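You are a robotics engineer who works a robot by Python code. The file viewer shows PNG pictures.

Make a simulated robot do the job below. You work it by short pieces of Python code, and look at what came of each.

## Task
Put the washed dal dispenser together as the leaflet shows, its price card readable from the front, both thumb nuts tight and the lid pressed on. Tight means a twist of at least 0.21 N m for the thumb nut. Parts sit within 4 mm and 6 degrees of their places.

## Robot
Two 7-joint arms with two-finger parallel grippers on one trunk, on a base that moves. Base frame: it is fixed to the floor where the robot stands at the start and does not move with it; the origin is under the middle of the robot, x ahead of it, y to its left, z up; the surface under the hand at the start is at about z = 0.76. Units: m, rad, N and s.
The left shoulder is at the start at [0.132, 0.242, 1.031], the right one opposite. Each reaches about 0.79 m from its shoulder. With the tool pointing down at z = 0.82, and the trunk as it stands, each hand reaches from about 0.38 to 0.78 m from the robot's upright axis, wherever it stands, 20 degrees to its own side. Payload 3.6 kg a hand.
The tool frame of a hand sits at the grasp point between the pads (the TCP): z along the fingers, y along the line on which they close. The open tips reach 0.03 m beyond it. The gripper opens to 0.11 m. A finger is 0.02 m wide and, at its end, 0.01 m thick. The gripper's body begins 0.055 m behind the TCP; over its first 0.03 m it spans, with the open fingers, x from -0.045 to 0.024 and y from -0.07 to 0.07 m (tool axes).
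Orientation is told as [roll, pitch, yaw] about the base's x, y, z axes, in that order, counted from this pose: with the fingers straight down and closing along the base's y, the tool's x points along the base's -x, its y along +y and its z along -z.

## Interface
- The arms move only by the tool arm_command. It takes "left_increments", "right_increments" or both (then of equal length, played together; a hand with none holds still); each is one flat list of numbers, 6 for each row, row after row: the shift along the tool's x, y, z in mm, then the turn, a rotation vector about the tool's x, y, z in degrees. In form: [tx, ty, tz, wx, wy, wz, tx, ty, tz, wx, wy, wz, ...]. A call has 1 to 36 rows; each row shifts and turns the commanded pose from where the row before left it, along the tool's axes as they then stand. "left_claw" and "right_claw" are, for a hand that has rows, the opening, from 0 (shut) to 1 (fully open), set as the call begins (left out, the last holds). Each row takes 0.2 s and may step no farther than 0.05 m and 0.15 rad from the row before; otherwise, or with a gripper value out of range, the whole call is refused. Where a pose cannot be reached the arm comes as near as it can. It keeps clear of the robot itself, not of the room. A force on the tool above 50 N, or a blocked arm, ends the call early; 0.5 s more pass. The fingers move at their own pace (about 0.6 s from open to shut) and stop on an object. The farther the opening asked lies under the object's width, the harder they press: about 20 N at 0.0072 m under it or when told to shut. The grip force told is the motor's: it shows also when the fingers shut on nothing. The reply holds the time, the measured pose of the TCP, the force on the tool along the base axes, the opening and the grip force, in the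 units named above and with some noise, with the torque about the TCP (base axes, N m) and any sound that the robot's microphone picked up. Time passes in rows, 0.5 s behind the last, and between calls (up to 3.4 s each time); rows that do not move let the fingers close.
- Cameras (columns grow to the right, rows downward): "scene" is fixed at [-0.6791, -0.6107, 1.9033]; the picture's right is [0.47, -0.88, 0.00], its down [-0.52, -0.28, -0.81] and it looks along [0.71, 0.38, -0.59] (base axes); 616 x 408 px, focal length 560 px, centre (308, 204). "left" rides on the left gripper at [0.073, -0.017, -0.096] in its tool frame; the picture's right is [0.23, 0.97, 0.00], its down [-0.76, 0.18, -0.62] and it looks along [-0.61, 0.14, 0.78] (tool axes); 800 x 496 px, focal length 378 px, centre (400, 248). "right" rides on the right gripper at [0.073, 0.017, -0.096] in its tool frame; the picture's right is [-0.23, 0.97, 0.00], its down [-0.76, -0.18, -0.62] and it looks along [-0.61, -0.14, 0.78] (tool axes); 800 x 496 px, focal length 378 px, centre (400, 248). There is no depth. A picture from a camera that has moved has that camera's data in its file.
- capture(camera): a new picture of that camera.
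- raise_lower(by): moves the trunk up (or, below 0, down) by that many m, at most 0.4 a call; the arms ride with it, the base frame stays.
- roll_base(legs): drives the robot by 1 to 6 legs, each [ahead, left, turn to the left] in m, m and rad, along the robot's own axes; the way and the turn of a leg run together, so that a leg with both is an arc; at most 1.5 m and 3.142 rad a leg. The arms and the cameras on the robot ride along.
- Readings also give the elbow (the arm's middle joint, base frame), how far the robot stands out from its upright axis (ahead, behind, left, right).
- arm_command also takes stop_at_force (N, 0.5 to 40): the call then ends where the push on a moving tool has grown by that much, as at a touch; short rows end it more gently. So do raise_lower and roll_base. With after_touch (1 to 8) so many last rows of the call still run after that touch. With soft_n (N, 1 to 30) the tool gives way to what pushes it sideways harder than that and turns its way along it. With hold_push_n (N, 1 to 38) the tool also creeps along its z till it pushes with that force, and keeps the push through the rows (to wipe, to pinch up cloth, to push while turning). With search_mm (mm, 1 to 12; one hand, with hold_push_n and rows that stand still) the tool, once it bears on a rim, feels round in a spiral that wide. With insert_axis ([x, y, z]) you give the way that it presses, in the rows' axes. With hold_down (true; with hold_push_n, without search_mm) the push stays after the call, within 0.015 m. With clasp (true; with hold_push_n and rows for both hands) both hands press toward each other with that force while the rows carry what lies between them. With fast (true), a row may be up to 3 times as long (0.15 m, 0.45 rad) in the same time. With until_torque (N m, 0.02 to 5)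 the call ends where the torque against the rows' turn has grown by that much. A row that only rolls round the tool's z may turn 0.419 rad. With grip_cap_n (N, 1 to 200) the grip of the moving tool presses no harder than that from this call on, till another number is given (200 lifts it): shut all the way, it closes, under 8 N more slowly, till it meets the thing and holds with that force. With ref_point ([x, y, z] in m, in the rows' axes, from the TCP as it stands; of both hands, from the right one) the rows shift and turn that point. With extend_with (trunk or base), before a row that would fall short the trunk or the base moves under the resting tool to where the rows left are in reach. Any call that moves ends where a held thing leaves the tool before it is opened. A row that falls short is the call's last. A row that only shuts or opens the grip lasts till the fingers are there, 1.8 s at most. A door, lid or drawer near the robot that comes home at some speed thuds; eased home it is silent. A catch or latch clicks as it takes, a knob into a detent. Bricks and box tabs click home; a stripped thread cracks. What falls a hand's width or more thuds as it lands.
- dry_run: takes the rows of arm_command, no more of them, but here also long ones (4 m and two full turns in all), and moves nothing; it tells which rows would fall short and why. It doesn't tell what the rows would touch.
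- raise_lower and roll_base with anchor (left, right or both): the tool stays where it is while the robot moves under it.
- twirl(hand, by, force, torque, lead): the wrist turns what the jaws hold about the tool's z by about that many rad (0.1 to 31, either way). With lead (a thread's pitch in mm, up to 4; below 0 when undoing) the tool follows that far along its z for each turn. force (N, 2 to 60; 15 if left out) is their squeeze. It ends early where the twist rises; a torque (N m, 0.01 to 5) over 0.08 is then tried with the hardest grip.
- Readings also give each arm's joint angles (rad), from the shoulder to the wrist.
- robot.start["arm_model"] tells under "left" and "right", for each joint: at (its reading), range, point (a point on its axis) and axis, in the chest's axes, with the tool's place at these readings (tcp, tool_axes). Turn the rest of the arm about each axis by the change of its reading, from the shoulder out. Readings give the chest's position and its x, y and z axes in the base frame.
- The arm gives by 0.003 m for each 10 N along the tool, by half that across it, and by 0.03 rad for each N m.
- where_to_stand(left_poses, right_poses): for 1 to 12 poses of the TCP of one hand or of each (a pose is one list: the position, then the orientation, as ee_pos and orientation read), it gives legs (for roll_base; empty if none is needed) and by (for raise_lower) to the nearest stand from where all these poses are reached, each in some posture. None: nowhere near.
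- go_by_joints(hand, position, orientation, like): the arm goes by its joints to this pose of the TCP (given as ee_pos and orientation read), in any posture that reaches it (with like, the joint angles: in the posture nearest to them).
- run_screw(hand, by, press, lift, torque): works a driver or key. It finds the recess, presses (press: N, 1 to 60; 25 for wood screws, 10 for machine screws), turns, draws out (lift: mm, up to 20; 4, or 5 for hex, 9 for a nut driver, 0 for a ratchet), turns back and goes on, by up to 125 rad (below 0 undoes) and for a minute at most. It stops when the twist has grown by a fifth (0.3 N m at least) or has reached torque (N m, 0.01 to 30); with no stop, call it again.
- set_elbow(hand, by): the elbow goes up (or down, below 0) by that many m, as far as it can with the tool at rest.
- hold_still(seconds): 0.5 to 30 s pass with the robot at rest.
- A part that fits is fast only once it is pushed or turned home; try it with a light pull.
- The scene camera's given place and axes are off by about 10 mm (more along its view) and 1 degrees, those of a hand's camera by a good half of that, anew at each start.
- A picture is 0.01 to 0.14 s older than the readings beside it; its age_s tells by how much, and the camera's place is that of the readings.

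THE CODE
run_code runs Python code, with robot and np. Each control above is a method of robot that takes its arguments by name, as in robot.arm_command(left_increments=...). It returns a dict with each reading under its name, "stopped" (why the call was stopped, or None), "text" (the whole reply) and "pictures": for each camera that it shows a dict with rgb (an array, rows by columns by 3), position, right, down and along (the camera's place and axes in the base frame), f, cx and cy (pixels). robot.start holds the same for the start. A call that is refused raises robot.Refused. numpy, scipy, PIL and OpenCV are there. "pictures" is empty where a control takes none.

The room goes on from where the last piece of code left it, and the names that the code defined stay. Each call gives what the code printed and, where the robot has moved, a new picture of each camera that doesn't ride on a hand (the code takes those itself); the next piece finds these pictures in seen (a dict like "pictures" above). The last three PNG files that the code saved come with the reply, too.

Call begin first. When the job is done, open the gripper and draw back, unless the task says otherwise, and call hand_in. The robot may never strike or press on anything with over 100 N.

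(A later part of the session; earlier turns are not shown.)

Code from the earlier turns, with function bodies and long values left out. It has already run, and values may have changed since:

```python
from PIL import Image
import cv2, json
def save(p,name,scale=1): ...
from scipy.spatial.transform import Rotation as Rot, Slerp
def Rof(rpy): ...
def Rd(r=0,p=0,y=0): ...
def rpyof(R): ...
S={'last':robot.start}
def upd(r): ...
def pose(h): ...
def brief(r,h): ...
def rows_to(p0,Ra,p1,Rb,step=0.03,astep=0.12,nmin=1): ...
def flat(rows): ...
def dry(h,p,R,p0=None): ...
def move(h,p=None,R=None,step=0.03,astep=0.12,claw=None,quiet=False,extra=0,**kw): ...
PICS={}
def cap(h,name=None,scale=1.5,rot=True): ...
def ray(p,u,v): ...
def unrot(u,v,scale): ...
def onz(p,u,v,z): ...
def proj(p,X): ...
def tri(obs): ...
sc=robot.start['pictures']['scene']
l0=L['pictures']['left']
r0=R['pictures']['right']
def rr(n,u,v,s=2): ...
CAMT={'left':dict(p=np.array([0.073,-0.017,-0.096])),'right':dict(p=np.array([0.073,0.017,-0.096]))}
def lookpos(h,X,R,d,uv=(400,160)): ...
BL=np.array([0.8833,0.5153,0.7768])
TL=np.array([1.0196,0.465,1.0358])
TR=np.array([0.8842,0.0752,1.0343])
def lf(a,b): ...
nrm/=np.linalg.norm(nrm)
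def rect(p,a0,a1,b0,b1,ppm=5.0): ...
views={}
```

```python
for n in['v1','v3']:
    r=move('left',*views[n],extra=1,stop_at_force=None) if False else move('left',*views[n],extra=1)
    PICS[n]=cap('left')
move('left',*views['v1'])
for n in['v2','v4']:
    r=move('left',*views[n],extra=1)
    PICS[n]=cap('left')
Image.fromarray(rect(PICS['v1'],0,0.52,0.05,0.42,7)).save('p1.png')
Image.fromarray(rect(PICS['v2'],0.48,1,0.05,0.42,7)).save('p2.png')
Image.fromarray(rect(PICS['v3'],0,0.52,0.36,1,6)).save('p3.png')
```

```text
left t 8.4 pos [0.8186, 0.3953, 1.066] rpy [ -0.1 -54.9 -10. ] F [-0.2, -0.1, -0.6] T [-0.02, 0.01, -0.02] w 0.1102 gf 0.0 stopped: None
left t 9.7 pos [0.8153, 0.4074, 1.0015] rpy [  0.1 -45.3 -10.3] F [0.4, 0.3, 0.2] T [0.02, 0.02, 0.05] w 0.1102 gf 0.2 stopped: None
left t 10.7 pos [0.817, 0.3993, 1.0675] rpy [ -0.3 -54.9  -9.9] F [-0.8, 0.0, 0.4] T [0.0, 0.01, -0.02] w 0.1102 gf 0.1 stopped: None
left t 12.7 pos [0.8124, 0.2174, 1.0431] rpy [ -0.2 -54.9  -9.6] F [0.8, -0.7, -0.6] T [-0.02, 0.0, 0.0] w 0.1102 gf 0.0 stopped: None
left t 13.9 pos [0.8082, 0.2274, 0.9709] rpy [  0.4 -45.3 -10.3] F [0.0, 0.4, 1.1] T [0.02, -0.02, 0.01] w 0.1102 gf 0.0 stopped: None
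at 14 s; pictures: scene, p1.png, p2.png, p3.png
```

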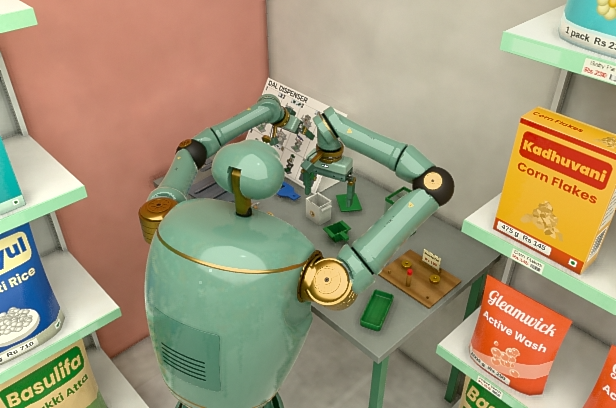

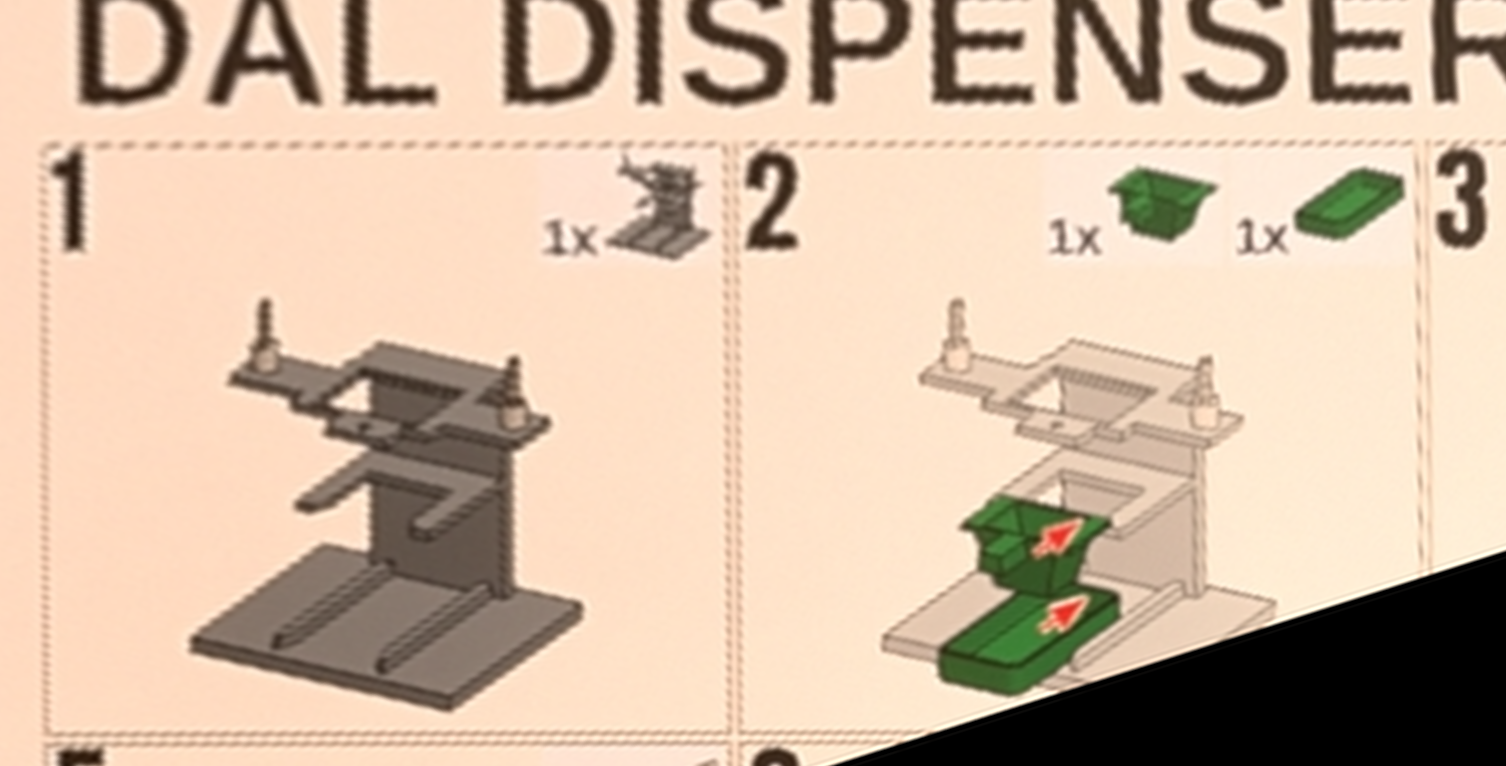

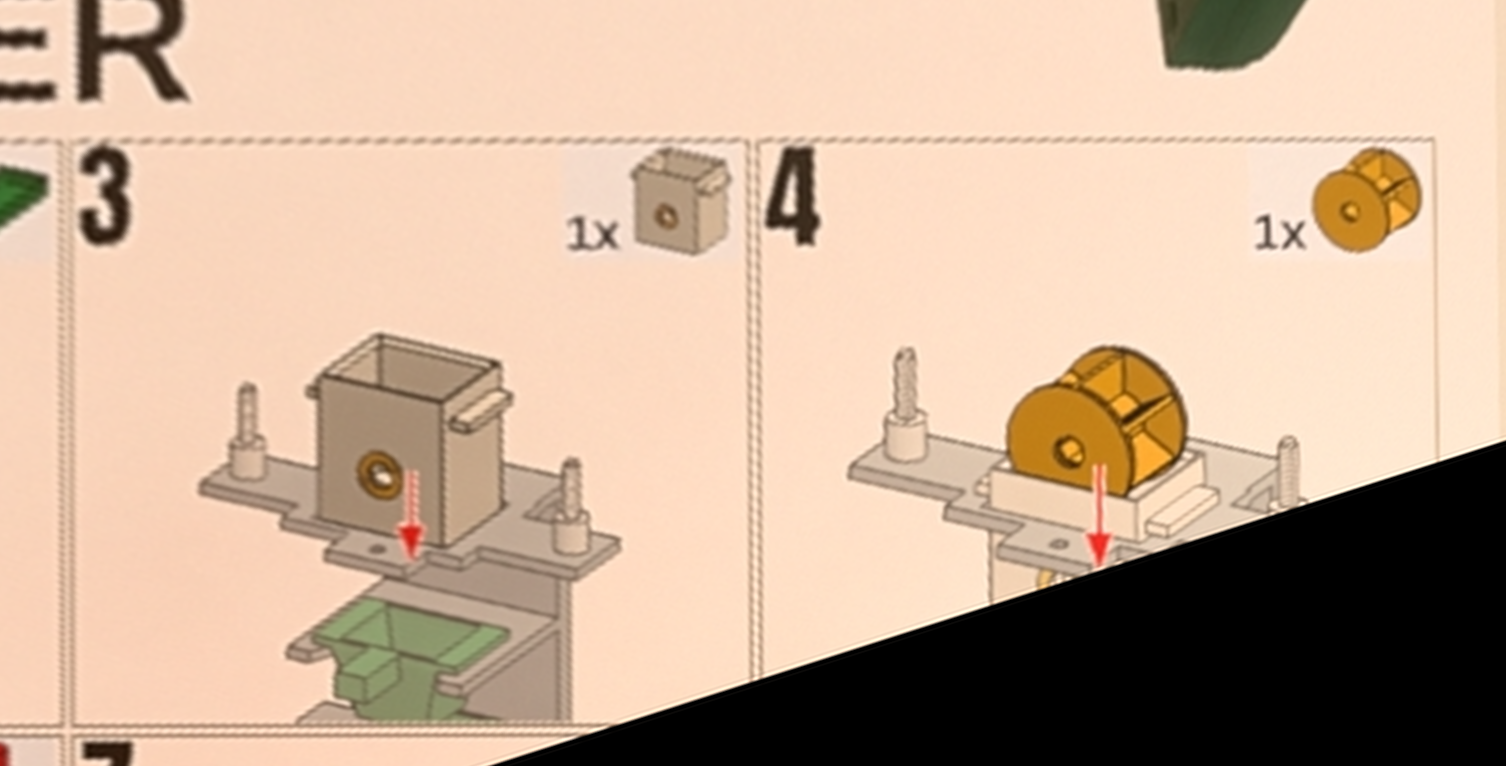

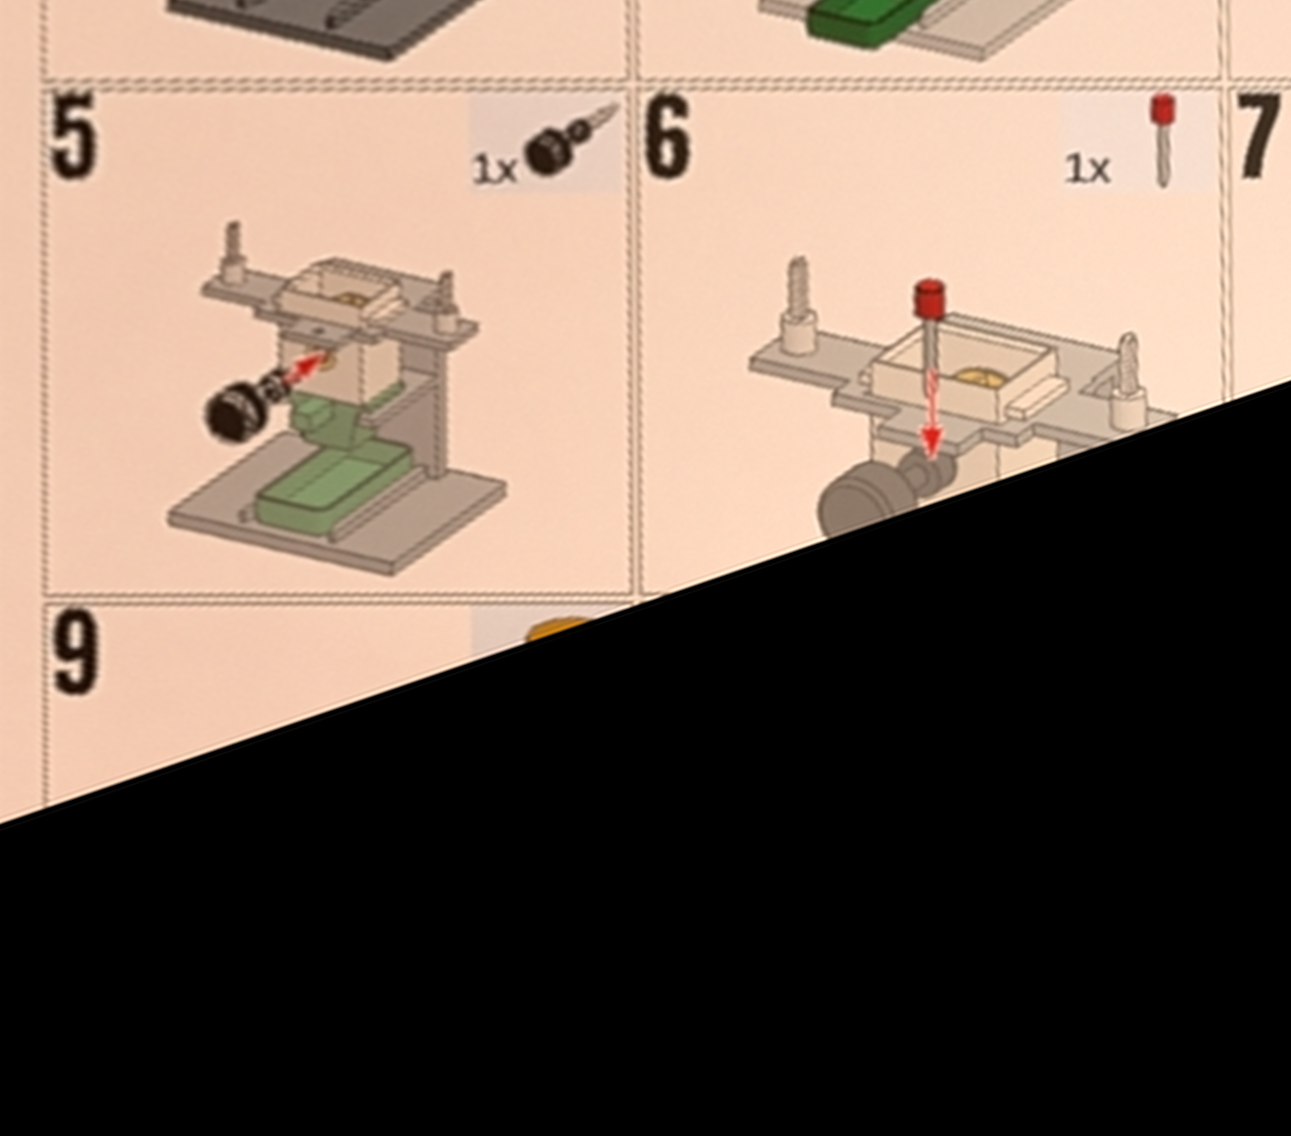

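```python
print(S['last']['left_elbow'])
Image.fromarray(rect(PICS['v4'],0.48,1,0.1,0.75,6)).save('p1.png')
Rv=Rd(0,-22,-15);p,c=lookpos('left',lf(0.72,0.82),Rv,0.2,(400,140));print(p,c,[round(float((p+Rv@np.array([0,s*0.065,0.03])-TL)@nrm),3) for s in(-1,1)],dry('left',p,Rv))
r=move('left',p,Rv,extra=1);print(r['left_elbow']);PICS['v6']=cap('left')
Image.fromarray(rect(PICS['v6'],0.48,1,0.38,1,6.5)).save('p2.png')
Image.fromarray(rect(PICS['v6'],0,0.52,0.38,1,6.5)).save('p3.png')
```

```text
[0.4195, 0.368, 1.0383]
[0.7771 0.2352 0.9035] [0.672  0.2451 0.9655] [0.042, 0.05] every row is in reach
left t 15.3 pos [0.7782, 0.2345, 0.9034] rpy [ -0.3 -22.1 -15.1] F [0.6, -0.4, 0.5] T [0.02, 0.02, -0.02] w 0.1102 gf 0.0 stopped: None
[0.4352, 0.3292, 1.0356]
at 15 s; pictures: scene, p1.png, p2.png, p3.png
```

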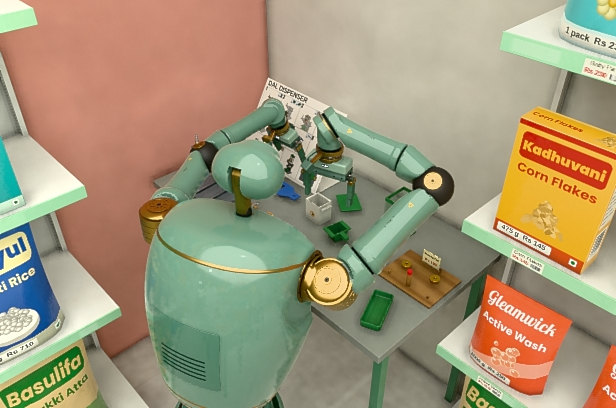

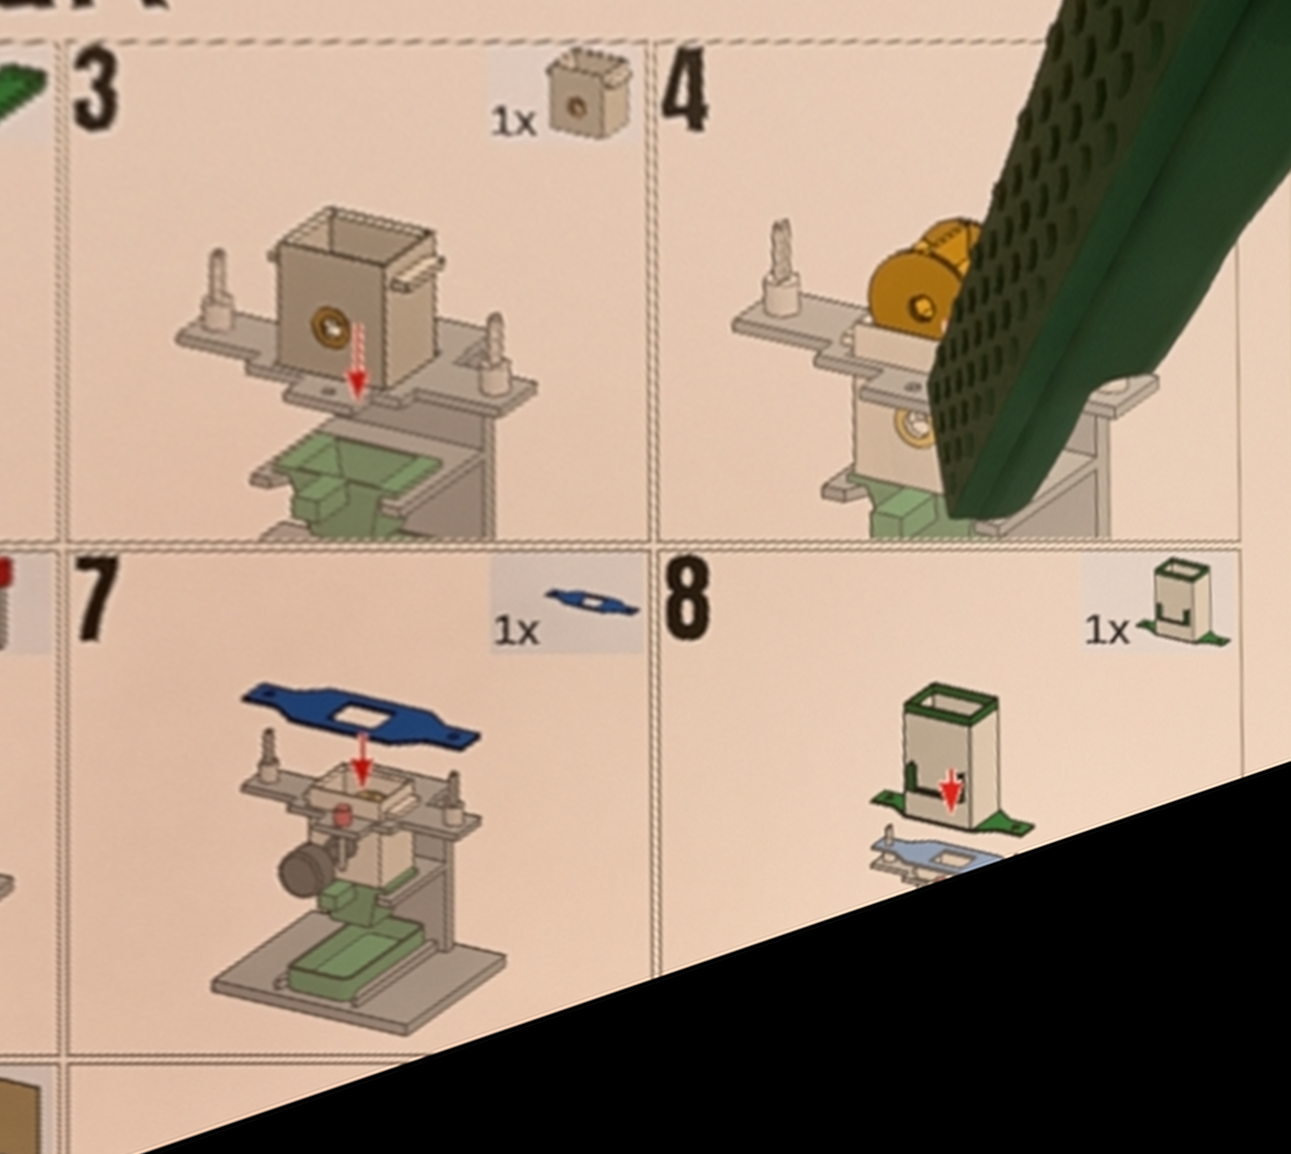

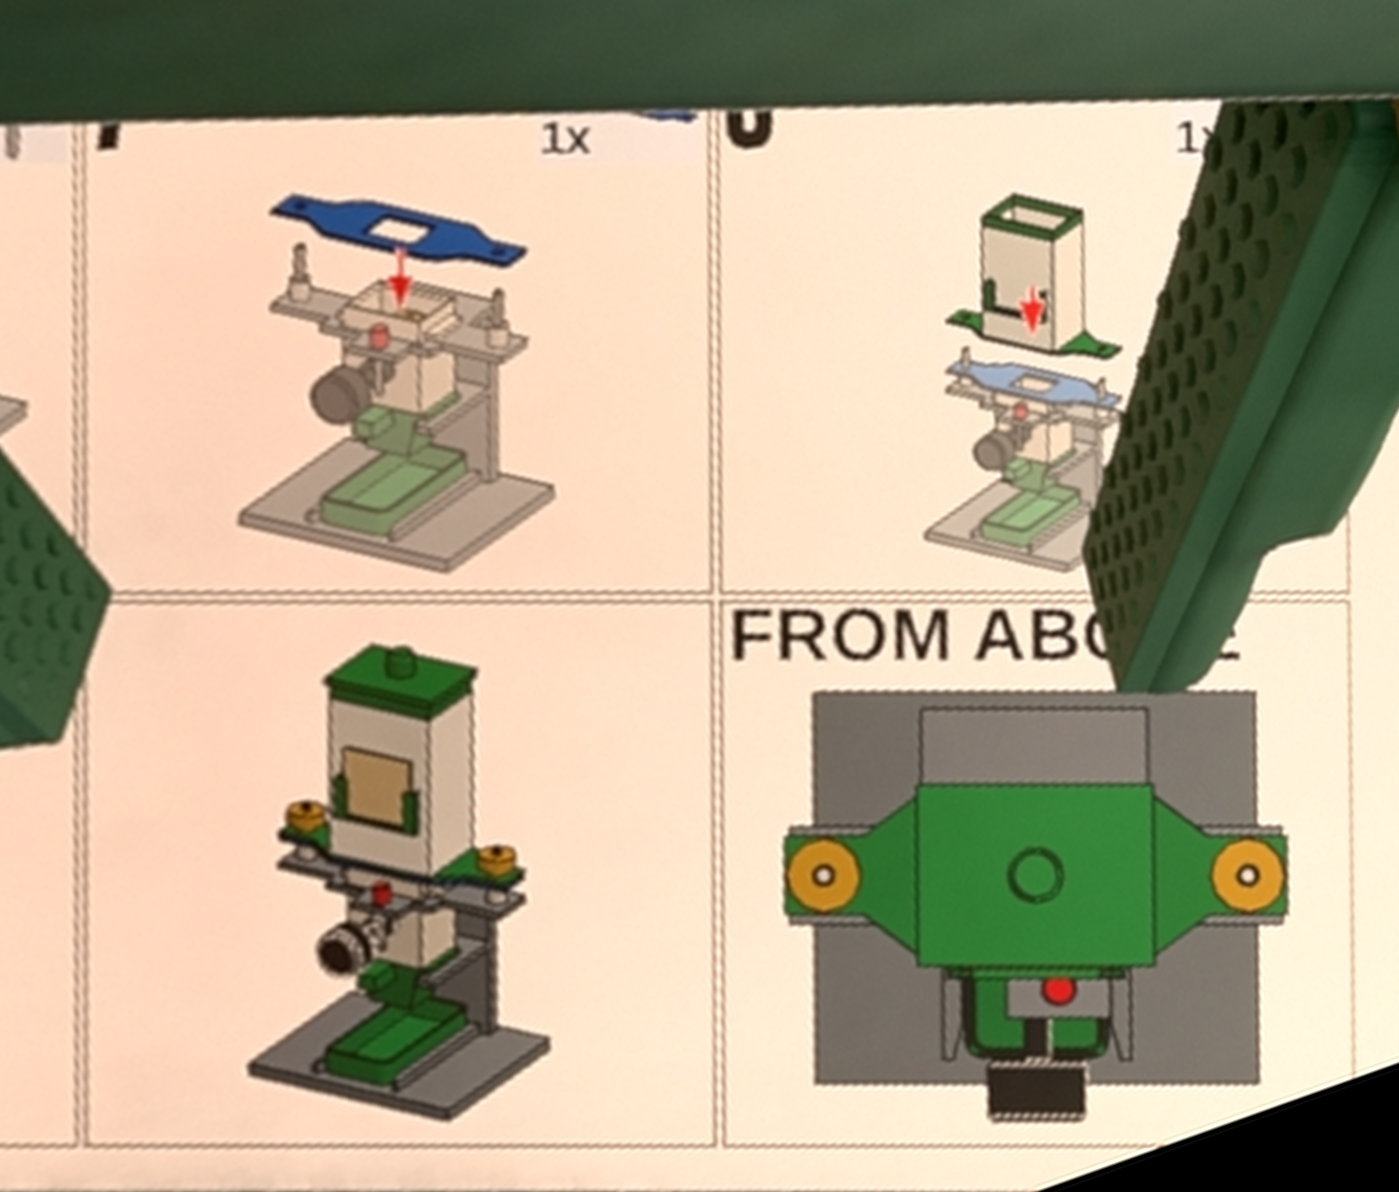

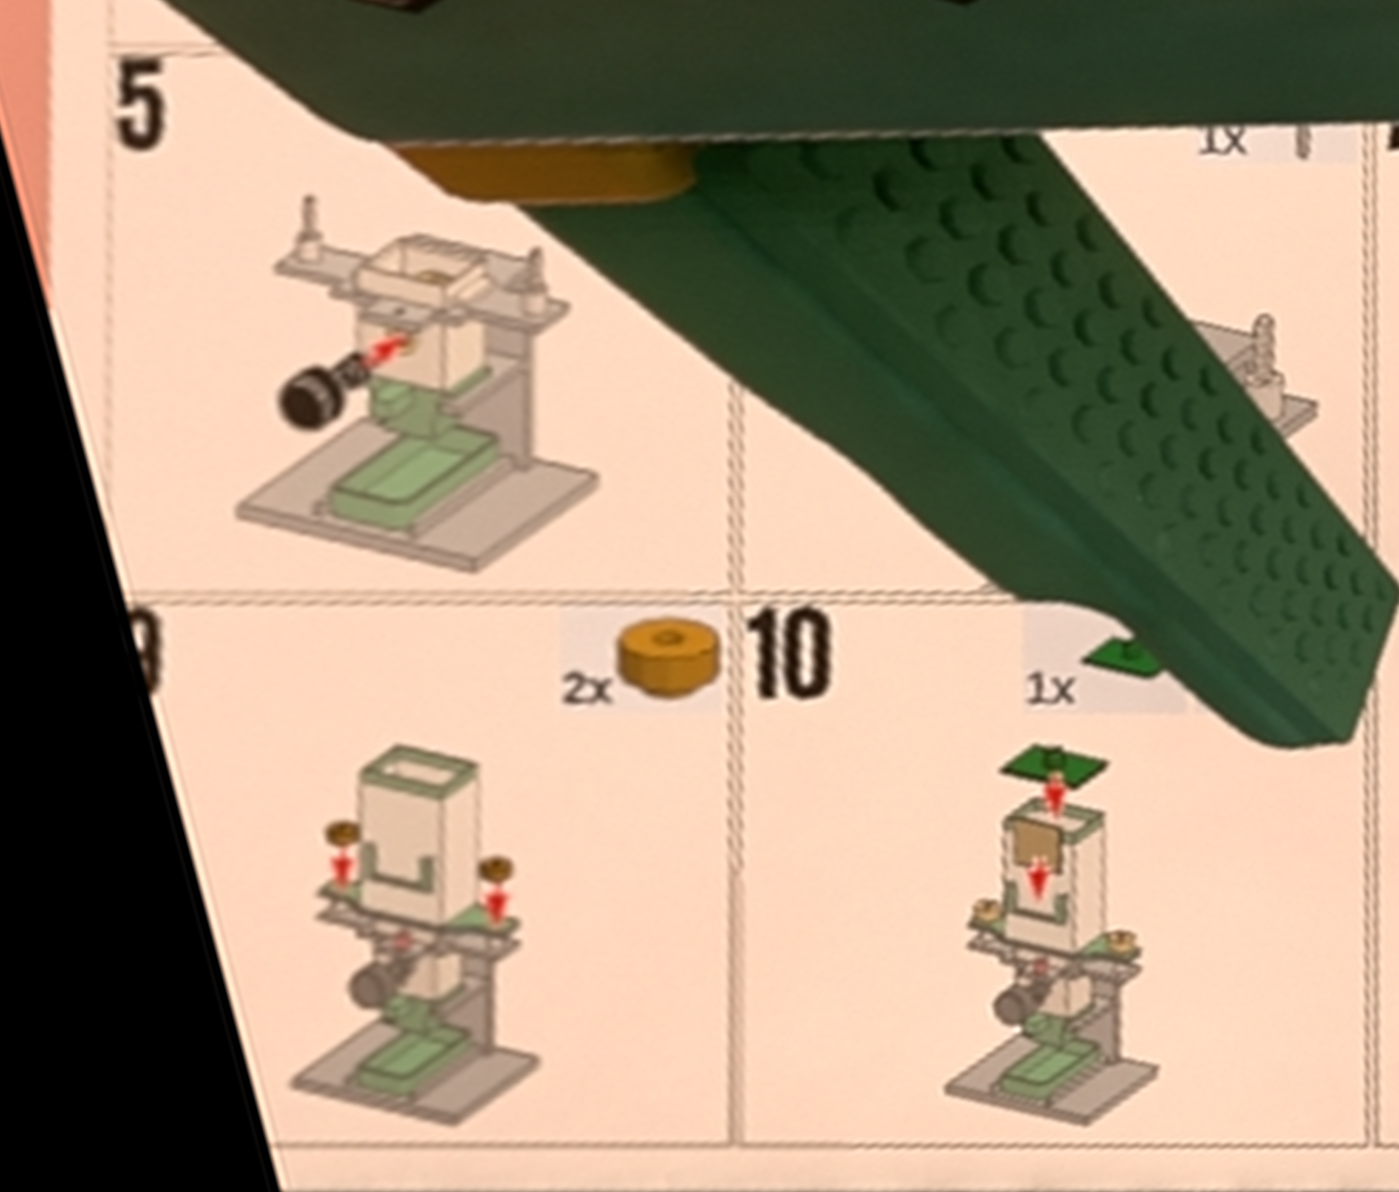

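```python
r=move('left',[0.72,0.22,1.08],Rd(0,-25,-15))
r=upd(robot.set_elbow(hand='left',by=0.1));print(r['left_elbow'])
def look(h,X,R,d,uv=(400,150),zmin=1.02,name=None,check=True,**kw):
    p,c=lookpos(h,X,R,d,uv)
    t=dry(h,p,R)
    if not t.startswith('every') or p[2]<zmin:
        print('skip',p,t[:150]);return None
    r=move(h,p,R,extra=2,quiet=True,**kw)
    if r['stopped']: print('STOP',r['stopped'])
    pic=cap(h,name); pic['elbow']=r[h+'_elbow']
    return pic
CAL={'left':[PICS[k] for k in('a1','a2','a3','v1','v2','v3','v4','v6')],'right':[]}
for (ro,pi,ya,a,b,d,uv) in [(0,-20,-60,0.7,0.5,0.3,(400,150)),(20,-10,-50,0.7,0.6,0.36,(400,150)),(-25,-25,-10,0.7,0.4,0.3,(400,150)),(25,-25,-10,0.7,0.4,0.3,(400,150)),(0,-20,20,0.6,0.5,0.33,(400,150)),(-25,-15,30,0.7,0.5,0.36,(400,150)),(0,5,-15,0.7,0.6,0.36,(400,200)),(25,-30,-55,0.7,0.4,0.3,(350,130)),(-30,-30,25,0.7,0.4,0.3,(450,130))]:
    pic=look('left',lf(a,b),Rd(ro,pi,ya),d,uv)
    if pic is not None: CAL['left'].append(pic);print(pic['tool'][0],pic['elbow'])
ims=[np.array(Image.fromarray(p['rgb']).rotate(180).resize((400,248))) for p in CAL['left'][8:]]
while len(ims)%3: ims.append(ims[0]*0)
Image.fromarray(np.vstack([np.hstack(ims[i:i+3]) for i in range(0,len(ims),3)])).save('m.png')
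```

```text
left t 17.2 pos [0.7192, 0.2194, 1.0816] rpy [  0.3 -25.  -15. ] F [-1.2, 0.2, -0.6] T [-0.01, -0.01, -0.05] w 0.1102 gf 0.1 stopped: None
[0.3692, 0.3272, 1.2181]
skip [0.7967 0.3025 1.0565] left hand would fall short: row 3, 4, 5, 6 (row 3: joint 5 at its end (1 is at the shoulder); short by 0.005 m and 0.035 rad; no clear posture reaches
[0.7019 0.2426 1.0773] [0.3752, 0.3466, 1.1972]
skip [0.7724 0.2971 1.0613] left hand would fall short: row 5, 6, 7 (row 5: the arm is stretched; short by 0.008 m and 0.07 rad; no clear posture reaches the last pose from here;
[0.7499 0.1494 1.0542] [0.4133, 0.2214, 1.1692]
skip [0.7575 0.2024 1.0783] left hand would fall short: row 4 (row 4: the arm is stretched; short by 0.016 m and 0.14 rad; no clear posture reaches the last pose from here; it do
[0.708  0.2281 1.0987] [0.3637, 0.3771, 1.1838]
skip [0.7497 0.2227 1.0993] left hand would fall short: row 3, 4, 5, 6, 7 (row 3: the arm is stretched; short by 0.003 m and 0.052 rad; no clear posture reaches the last pose fro
[0.7577 0.2864 1.063 ] [0.3784, 0.4025, 1.138]
[0.7503 0.215  1.0754] [0.3802, 0.3838, 1.1619]
at 31 s; pictures: scene, m.png
```

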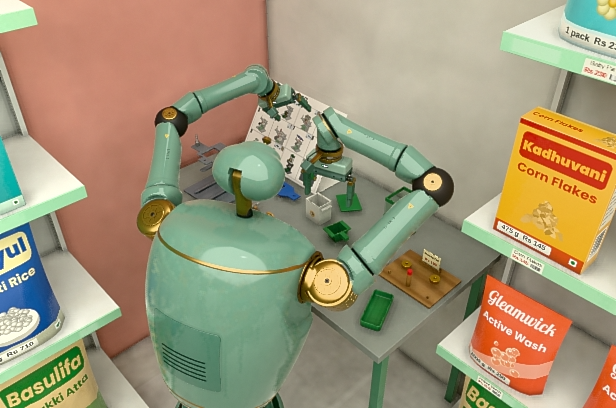

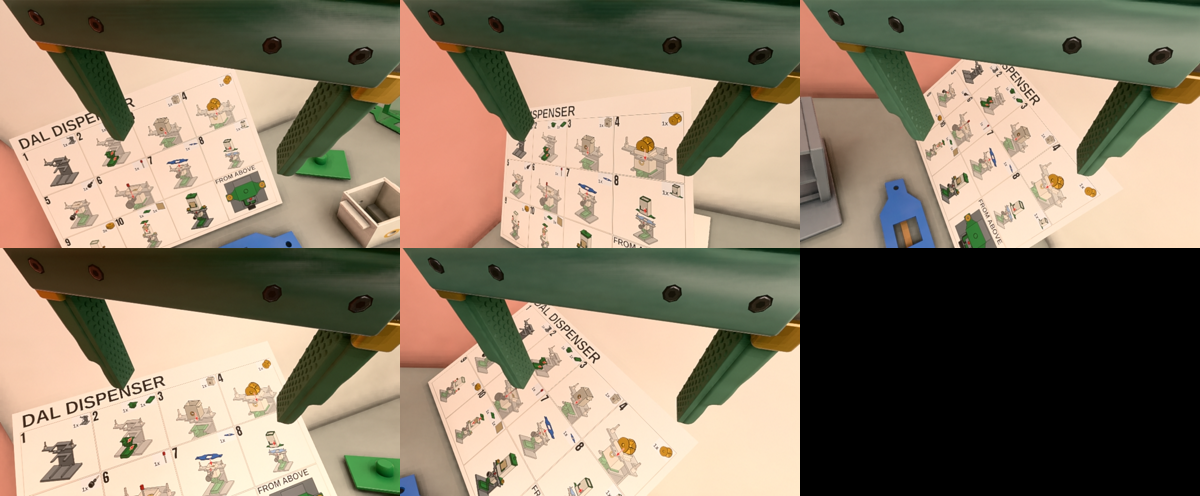

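```python
ps=[robot.capture(camera='left')['pictures']['left'] for i in range(6)]
for p in ps: print(p['position'],p['right'],p['along'],p['age_s'],np.abs(p['rgb'].astype(int)-ps[0]['rgb']).mean())
for p in CAL['left']:
    pt,Rt=p['tool'];Rc=np.c_[p['right'],p['down'],p['along']]
    print(Rt.T@(p['position']-pt),np.degrees(Rot.from_matrix(CAMT['left']['R'].T@Rt.T@Rc).as_rotvec()),p['age_s'])
for i in range(4):
    r=upd(robot.hold_still(seconds=0.5));print(r['left_ee_pos'],r['left_orientation'],r['left_joint angles'],r['chest position'],r['robot x, y, heading'])
```

```text
[0.6361 0.1976 1.1183] [-0.3155  0.784  -0.5346] [ 0.9274  0.1355 -0.3485] 0.025 0.0
[0.6361 0.1976 1.1183] [-0.3155  0.784  -0.5346] [ 0.9274  0.1355 -0.3485] 0.025 8.25567120295699
[0.6361 0.1976 1.1183] [-0.3155  0.784  -0.5346] [ 0.9274  0.1355 -0.3485] 0.025 3.4858870967741935
[0.6361 0.1976 1.1183] [-0.3155  0.784  -0.5346] [ 0.9274  0.1355 -0.3485] 0.025 4.626063508064516
[0.6361 0.1976 1.1183] [-0.3155  0.784  -0.5346] [ 0.9274  0.1355 -0.3485] 0.025 2.2551646505376346
[0.6361 0.1976 1.1183] [-0.3155  0.784  -0.5346] [ 0.9274  0.1355 -0.3485] 0.025 11.567632728494624
[ 0.0717 -0.0169 -0.0973] [-0.0853  0.1921 -0.1511] 0.02
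[ 0.0741 -0.0184 -0.0964] [-0.0125  0.222  -0.118 ] 0.022
[ 0.0743 -0.019  -0.0952] [-0.0491  0.3211 -0.1689] 0.018
[ 0.0744 -0.0174 -0.097 ] [-0.0493  0.1582 -0.2912] 0.044
[ 0.0724 -0.0171 -0.097 ] [-0.0572  0.0879 -0.2225] 0.031
[ 0.0714 -0.0177 -0.0963] [-0.0202  0.3763 -0.1914] 0.04
[ 0.0738 -0.0189 -0.0971] [ 0.0923  0.2166 -0.1874] 0.027
[ 0.0744 -0.0191 -0.0966] [ 0.0588  0.1151 -0.0997] 0.039
[ 0.0719 -0.0167 -0.0964] [-0.0035  0.1601 -0.1674] 0.023
[ 0.0736 -0.0179 -0.0973] [-0.0824  0.2115 -0.1331] 0.033
[ 0.0749 -0.0165 -0.0953] [-0.0241  0.0512 -0.1058] 0.043
[ 0.0711 -0.0181 -0.0951] [ 0.0991  0.1303 -0.2419] 0.049
[ 0.0749 -0.018  -0.0962] [ 0.0403  0.1778 -0.121 ] 0.025
[0.7506, 0.2149, 1.075] [-0.521, -0.521, 0.433] [2.429, 0.565, -1.906, 1.138, 2.236, -1.19, 1.162] [0.1161, 0.0005, 1.033] [-0.0007, 0.0007, 0.005]
[0.7506, 0.2149, 1.0749] [-0.521, -0.523, 0.433] [2.429, 0.565, -1.906, 1.138, 2.236, -1.19, 1.162] [0.1161, 0.0005, 1.033] [-0.0007, 0.0007, 0.005]
[0.7506, 0.2149, 1.0749] [-0.521, -0.523, 0.433] [2.429, 0.565, -1.906, 1.138, 2.236, -1.19, 1.162] [0.1161, 0.0005, 1.033] [-0.0007, 0.0007, 0.005]
[0.7506, 0.2149, 1.0749] [-0.521, -0.523, 0.433] [2.429, 0.565, -1.906, 1.138, 2.236, -1.19, 1.162] [0.1161, 0.0005, 1.033] [-0.0007, 0.0007, 0.005]
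at 33 s; pictures: scene
```

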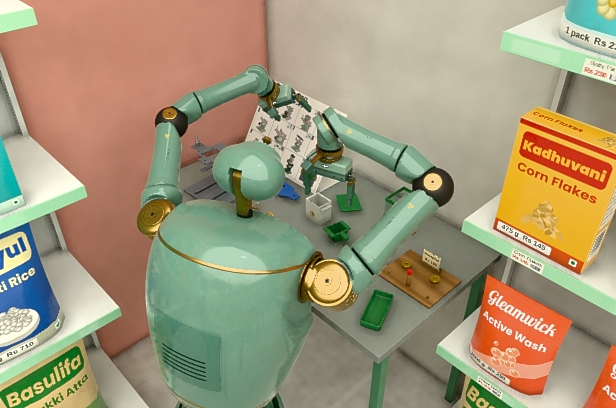

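```python
from scipy.optimize import least_squares
def handmask(h):
    m=np.ones((496,800),np.uint8)*255
    if h=='left':
        polys=[[(0,496),(0,310),(60,312),(800,400),(800,496)],[(20,330),(160,170),(215,132),(255,140),(252,205),(165,345)],[(520,255),(545,205),(580,210),(635,262),(740,410),(570,405)]]
    else:
        polys=[[(0,496),(60,380),(800,265),(800,496)],[(125,385),(190,240),(245,192),(290,195),(290,245),(235,375)],[(560,120),(610,120),(680,160),(770,290),(640,305),(558,190)]]
    for q in polys: cv2.fillPoly(m,[np.array(q,np.int32)],0)
    return cv2.erode(m,np.ones((7,7),np.uint8))
PPM=2.0
def rectg(p,h):
    W=int(414*PPM);H=int(296*PPM)
    a,b=np.meshgrid((np.arange(W)+.5)/W,(np.arange(H)+.5)/H)
    X=TL+a[...,None]*(TR-TL)+b[...,None]*(BL-TL)
    uv=proj(p,X).astype(np.float32)-0.5
    g=cv2.cvtColor(p['rgb'],cv2.COLOR_RGB2GRAY)
    g=cv2.remap(g,uv[...,0],uv[...,1],cv2.INTER_CUBIC).astype(np.float32)
    m=cv2.remap(handmask(h),uv[...,0],uv[...,1],cv2.INTER_NEAREST)
    return cv2.GaussianBlur(g,(0,0),1.2),m
def matchall(pics,hs,refs):
    Rg=[rectg(p,h) for p,h in zip(pics,hs)]
    H,W=Rg[0][0].shape;obs=[];k=0;used=[]
    for ri in refs:
        g,m=Rg[ri]
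        pts=cv2.goodFeaturesToTrack(g,120,0.03,22,mask=cv2.erode(m,np.ones((45,45),np.uint8),borderValue=0),blockSize=11)
        for x,y in pts[:,0].astype(int):
            if any(abs(x-a)<18 and abs(y-b)<18 for a,b in used) or min(x,y,W-x,H-y)<36: continue
            T=g[y-18:y+19,x-18:x+19];o=[]
            for i,(g2,m2) in enumerate(Rg):
                if m2[y-26:y+27,x-26:x+27].min()==0: continue
                c=cv2.matchTemplate(g2[y-34:y+35,x-34:x+35],T,cv2.TM_CCOEFF_NORMED)
                j,l=np.unravel_index(c.argmax(),c.shape)
                if c[j,l]<0.88 or min(j,l)==0 or max(j,l)==32: continue
                dx=0.5*(c[j,l-1]-c[j,l+1])/(c[j,l-1]-2*c[j,l]+c[j,l+1]);dy=0.5*(c[j-1,l]-c[j+1,l])/(c[j-1,l]-2*c[j,l]+c[j+1,l])
                X=lf((x+l-16+dx+.5)/W,(y+j-16+dy+.5)/H)
                o.append((i,k,*proj(pics[i],X)))
            if len(o)>=3: obs+=o;k+=1;used.append((x,y))
    return np.array(obs),np.array([lf((x+.5)/W,(y+.5)/H) for x,y in used])
pics=CAL['left'];obs,X0=matchall(pics,['left']*len(pics),[8,11,12,1,7])
print(len(obs),len(X0),np.bincount(obs[:,0].astype(int)))
def fit(pics,obs,X0,mode,free_f=False):
    ii=obs[:,0].astype(int);kk=obs[:,1].astype(int)
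    if mode=='cam':
        P=np.array([p['position'] for p in pics]);Rs=np.array([Rot.from_matrix(np.c_[p['right'],p['down'],p['along']]).as_matrix() for p in pics])
    else:
        P=np.array([p['tool'][0]+p['tool'][1]@CAMT['left']['p'] for p in pics]);Rs=np.array([Rot.from_matrix(p['tool'][1]@CAMT['left']['R']).as_matrix() for p in pics])
    def res(x):
        dR=Rot.from_rotvec(x[3:6]).as_matrix();X=x[8:].reshape(-1,3)
        Pc=P+Rs@x[:3];Rc=Rs@dR
        d=np.einsum('nij,ni->nj',Rc[ii],X[kk]-Pc[ii]);f=378.5*(1+x[6]*free_f)
        n=d[:,:2]/d[:,2:];n=n*(1+free_f*x[7]*(n**2).sum(1,keepdims=True))
        return (np.array([400,248])+f*n-obs[:,2:]).ravel()
    s=least_squares(res,np.r_[np.zeros(8),X0.ravel()],loss='soft_l1',x_scale='jac',max_nfev=30)
    e=res(s.x).reshape(-1,2)
    print(mode,'t',s.x[:3]*1000,'r',np.degrees(s.x[3:6]),'f,k',s.x[6:8],'rms',np.sqrt((e**2).mean()),'med',np.median(np.abs(e)))
    print([np.round(e[ii==i].mean(0),1).tolist() for i in range(len(pics))])
    return s.x
xa=fit(pics,obs,X0,'cam');xb=fit(pics,obs,X0,'tool');xc=fit(pics,obs,X0,'cam',True)
```

```text
1293 178 [152 140 152  40  56  58  67  49 145  89 135  98 112]
cam t [-0.1581 -1.2733  4.4631] r [ 0.4665 -0.0192 -0.3639] f,k [ 1233.3483 -1188.3567] rms 0.5168873803095 med 0.30635717246541105
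[[-0.2, -0.4], [0.6, 0.4], [-0.0, -0.2], [-0.1, -1.0], [-0.0, -0.5], [-0.1, -0.6], [-0.5, 0.5], [1.0, 0.2], [-0.9, -0.1], [0.4, 0.2], [-0.0, 0.0], [0.7, 0.6], [-0.2, 0.3]]
tool t [ 1.2517 -3.4221  6.6114] r [ 0.2084  0.1938 -0.3004] f,k [-1878.6402  -292.53  ] rms 0.6896159859487748 med 0.33693275365683917
[[0.3, 0.5], [0.3, 0.0], [-0.4, -0.8], [-0.0, -1.7], [0.3, 0.7], [0.7, 2.7], [-0.3, -0.4], [0.9, -0.1], [0.1, -0.0], [-0.2, 0.6], [-0.2, 0.1], [-0.7, -0.3], [-0.2, -0.4]]
cam t [-0.2103 -1.0966  3.653 ] r [ 0.4931 -0.0084 -0.3703] f,k [0.0018 0.0025] rms 0.5138032656114625 med 0.31483548666881234
[[-0.2, -0.4], [0.5, 0.4], [-0.1, -0.2], [-0.1, -1.0], [-0.0, -0.5], [-0.1, -0.7], [-0.5, 0.4], [1.0, 0.2], [-0.9, -0.1], [0.5, 0.2], [-0.0, 0.1], [0.7, 0.6], [-0.2, 0.3]]
at 33 s; pictures: none, as the robot has not moved
```

```python
LOG={'left':[],'right':[]}
def settle_cap(h,name=None,scale=2,n=1):
    upd(robot.hold_still(seconds=0.5))
    p=cap(h,name,scale)
    pt,Rt=p['tool'];Rc=np.c_[p['right'],p['down'],p['along']]
    LOG[h].append((Rt.T@(p['position']-pt),Rt.T@Rc))
    return p
def pl(h):
    a,b=LOG[h][-1];print(a,np.degrees(Rot.from_matrix(CAMT[h]['R'].T@b).as_rotvec()))
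settle_cap('left');pl('left')
move('left',[0.58,0.30,1.10],Rd(0,0,-15));settle_cap('left','b1');pl('left')
move('left',[0.55,0.43,1.08],Rd(0,10,-15));settle_cap('left','b2');pl('left')
move('left',[0.45,0.47,1.02],Rd(0,-15,-15));settle_cap('left','b3');pl('left')
```

```text
[ 0.0753 -0.0175 -0.0963] [ 0.1164  0.0898 -0.2096]
left t 35.4 pos [0.5944, 0.291, 1.0963] rpy [ -1.6  -3.2 -12.1] F [-0.6, 0.2, 0.2] T [-0.05, -0.02, -0.02] w 0.1102 gf 0.0 stopped: None
[ 0.074  -0.0165 -0.096 ] [-0.0028  0.0987 -0.0099]
left t 36.4 pos [0.5926, 0.2951, 1.0962] rpy [ -1.3  -3.1 -12.1] F [-0.4, -0.1, -0.1] T [-0.05, -0.03, 0.0] w 0.1102 gf 0.2 stopped: None
[ 0.0717 -0.0184 -0.0959] [-0.0066  0.052  -0.1099]
left t 39.0 pos [0.4693, 0.4474, 1.0308] rpy [ -0.2 -13.6 -15.3] F [0.1, -0.1, 0.2] T [0.0, -0.02, 0.0] w 0.1102 gf 0.1 stopped: stopped in row 8 (left hand): the arm was blocked (forearm on something outside); the commanded pose is now the measured one
[ 0.0732 -0.018  -0.0957] [ 0.0756  0.2006 -0.2263]
at 40 s; pictures: scene, b1.png, b2.png, b3.png
```

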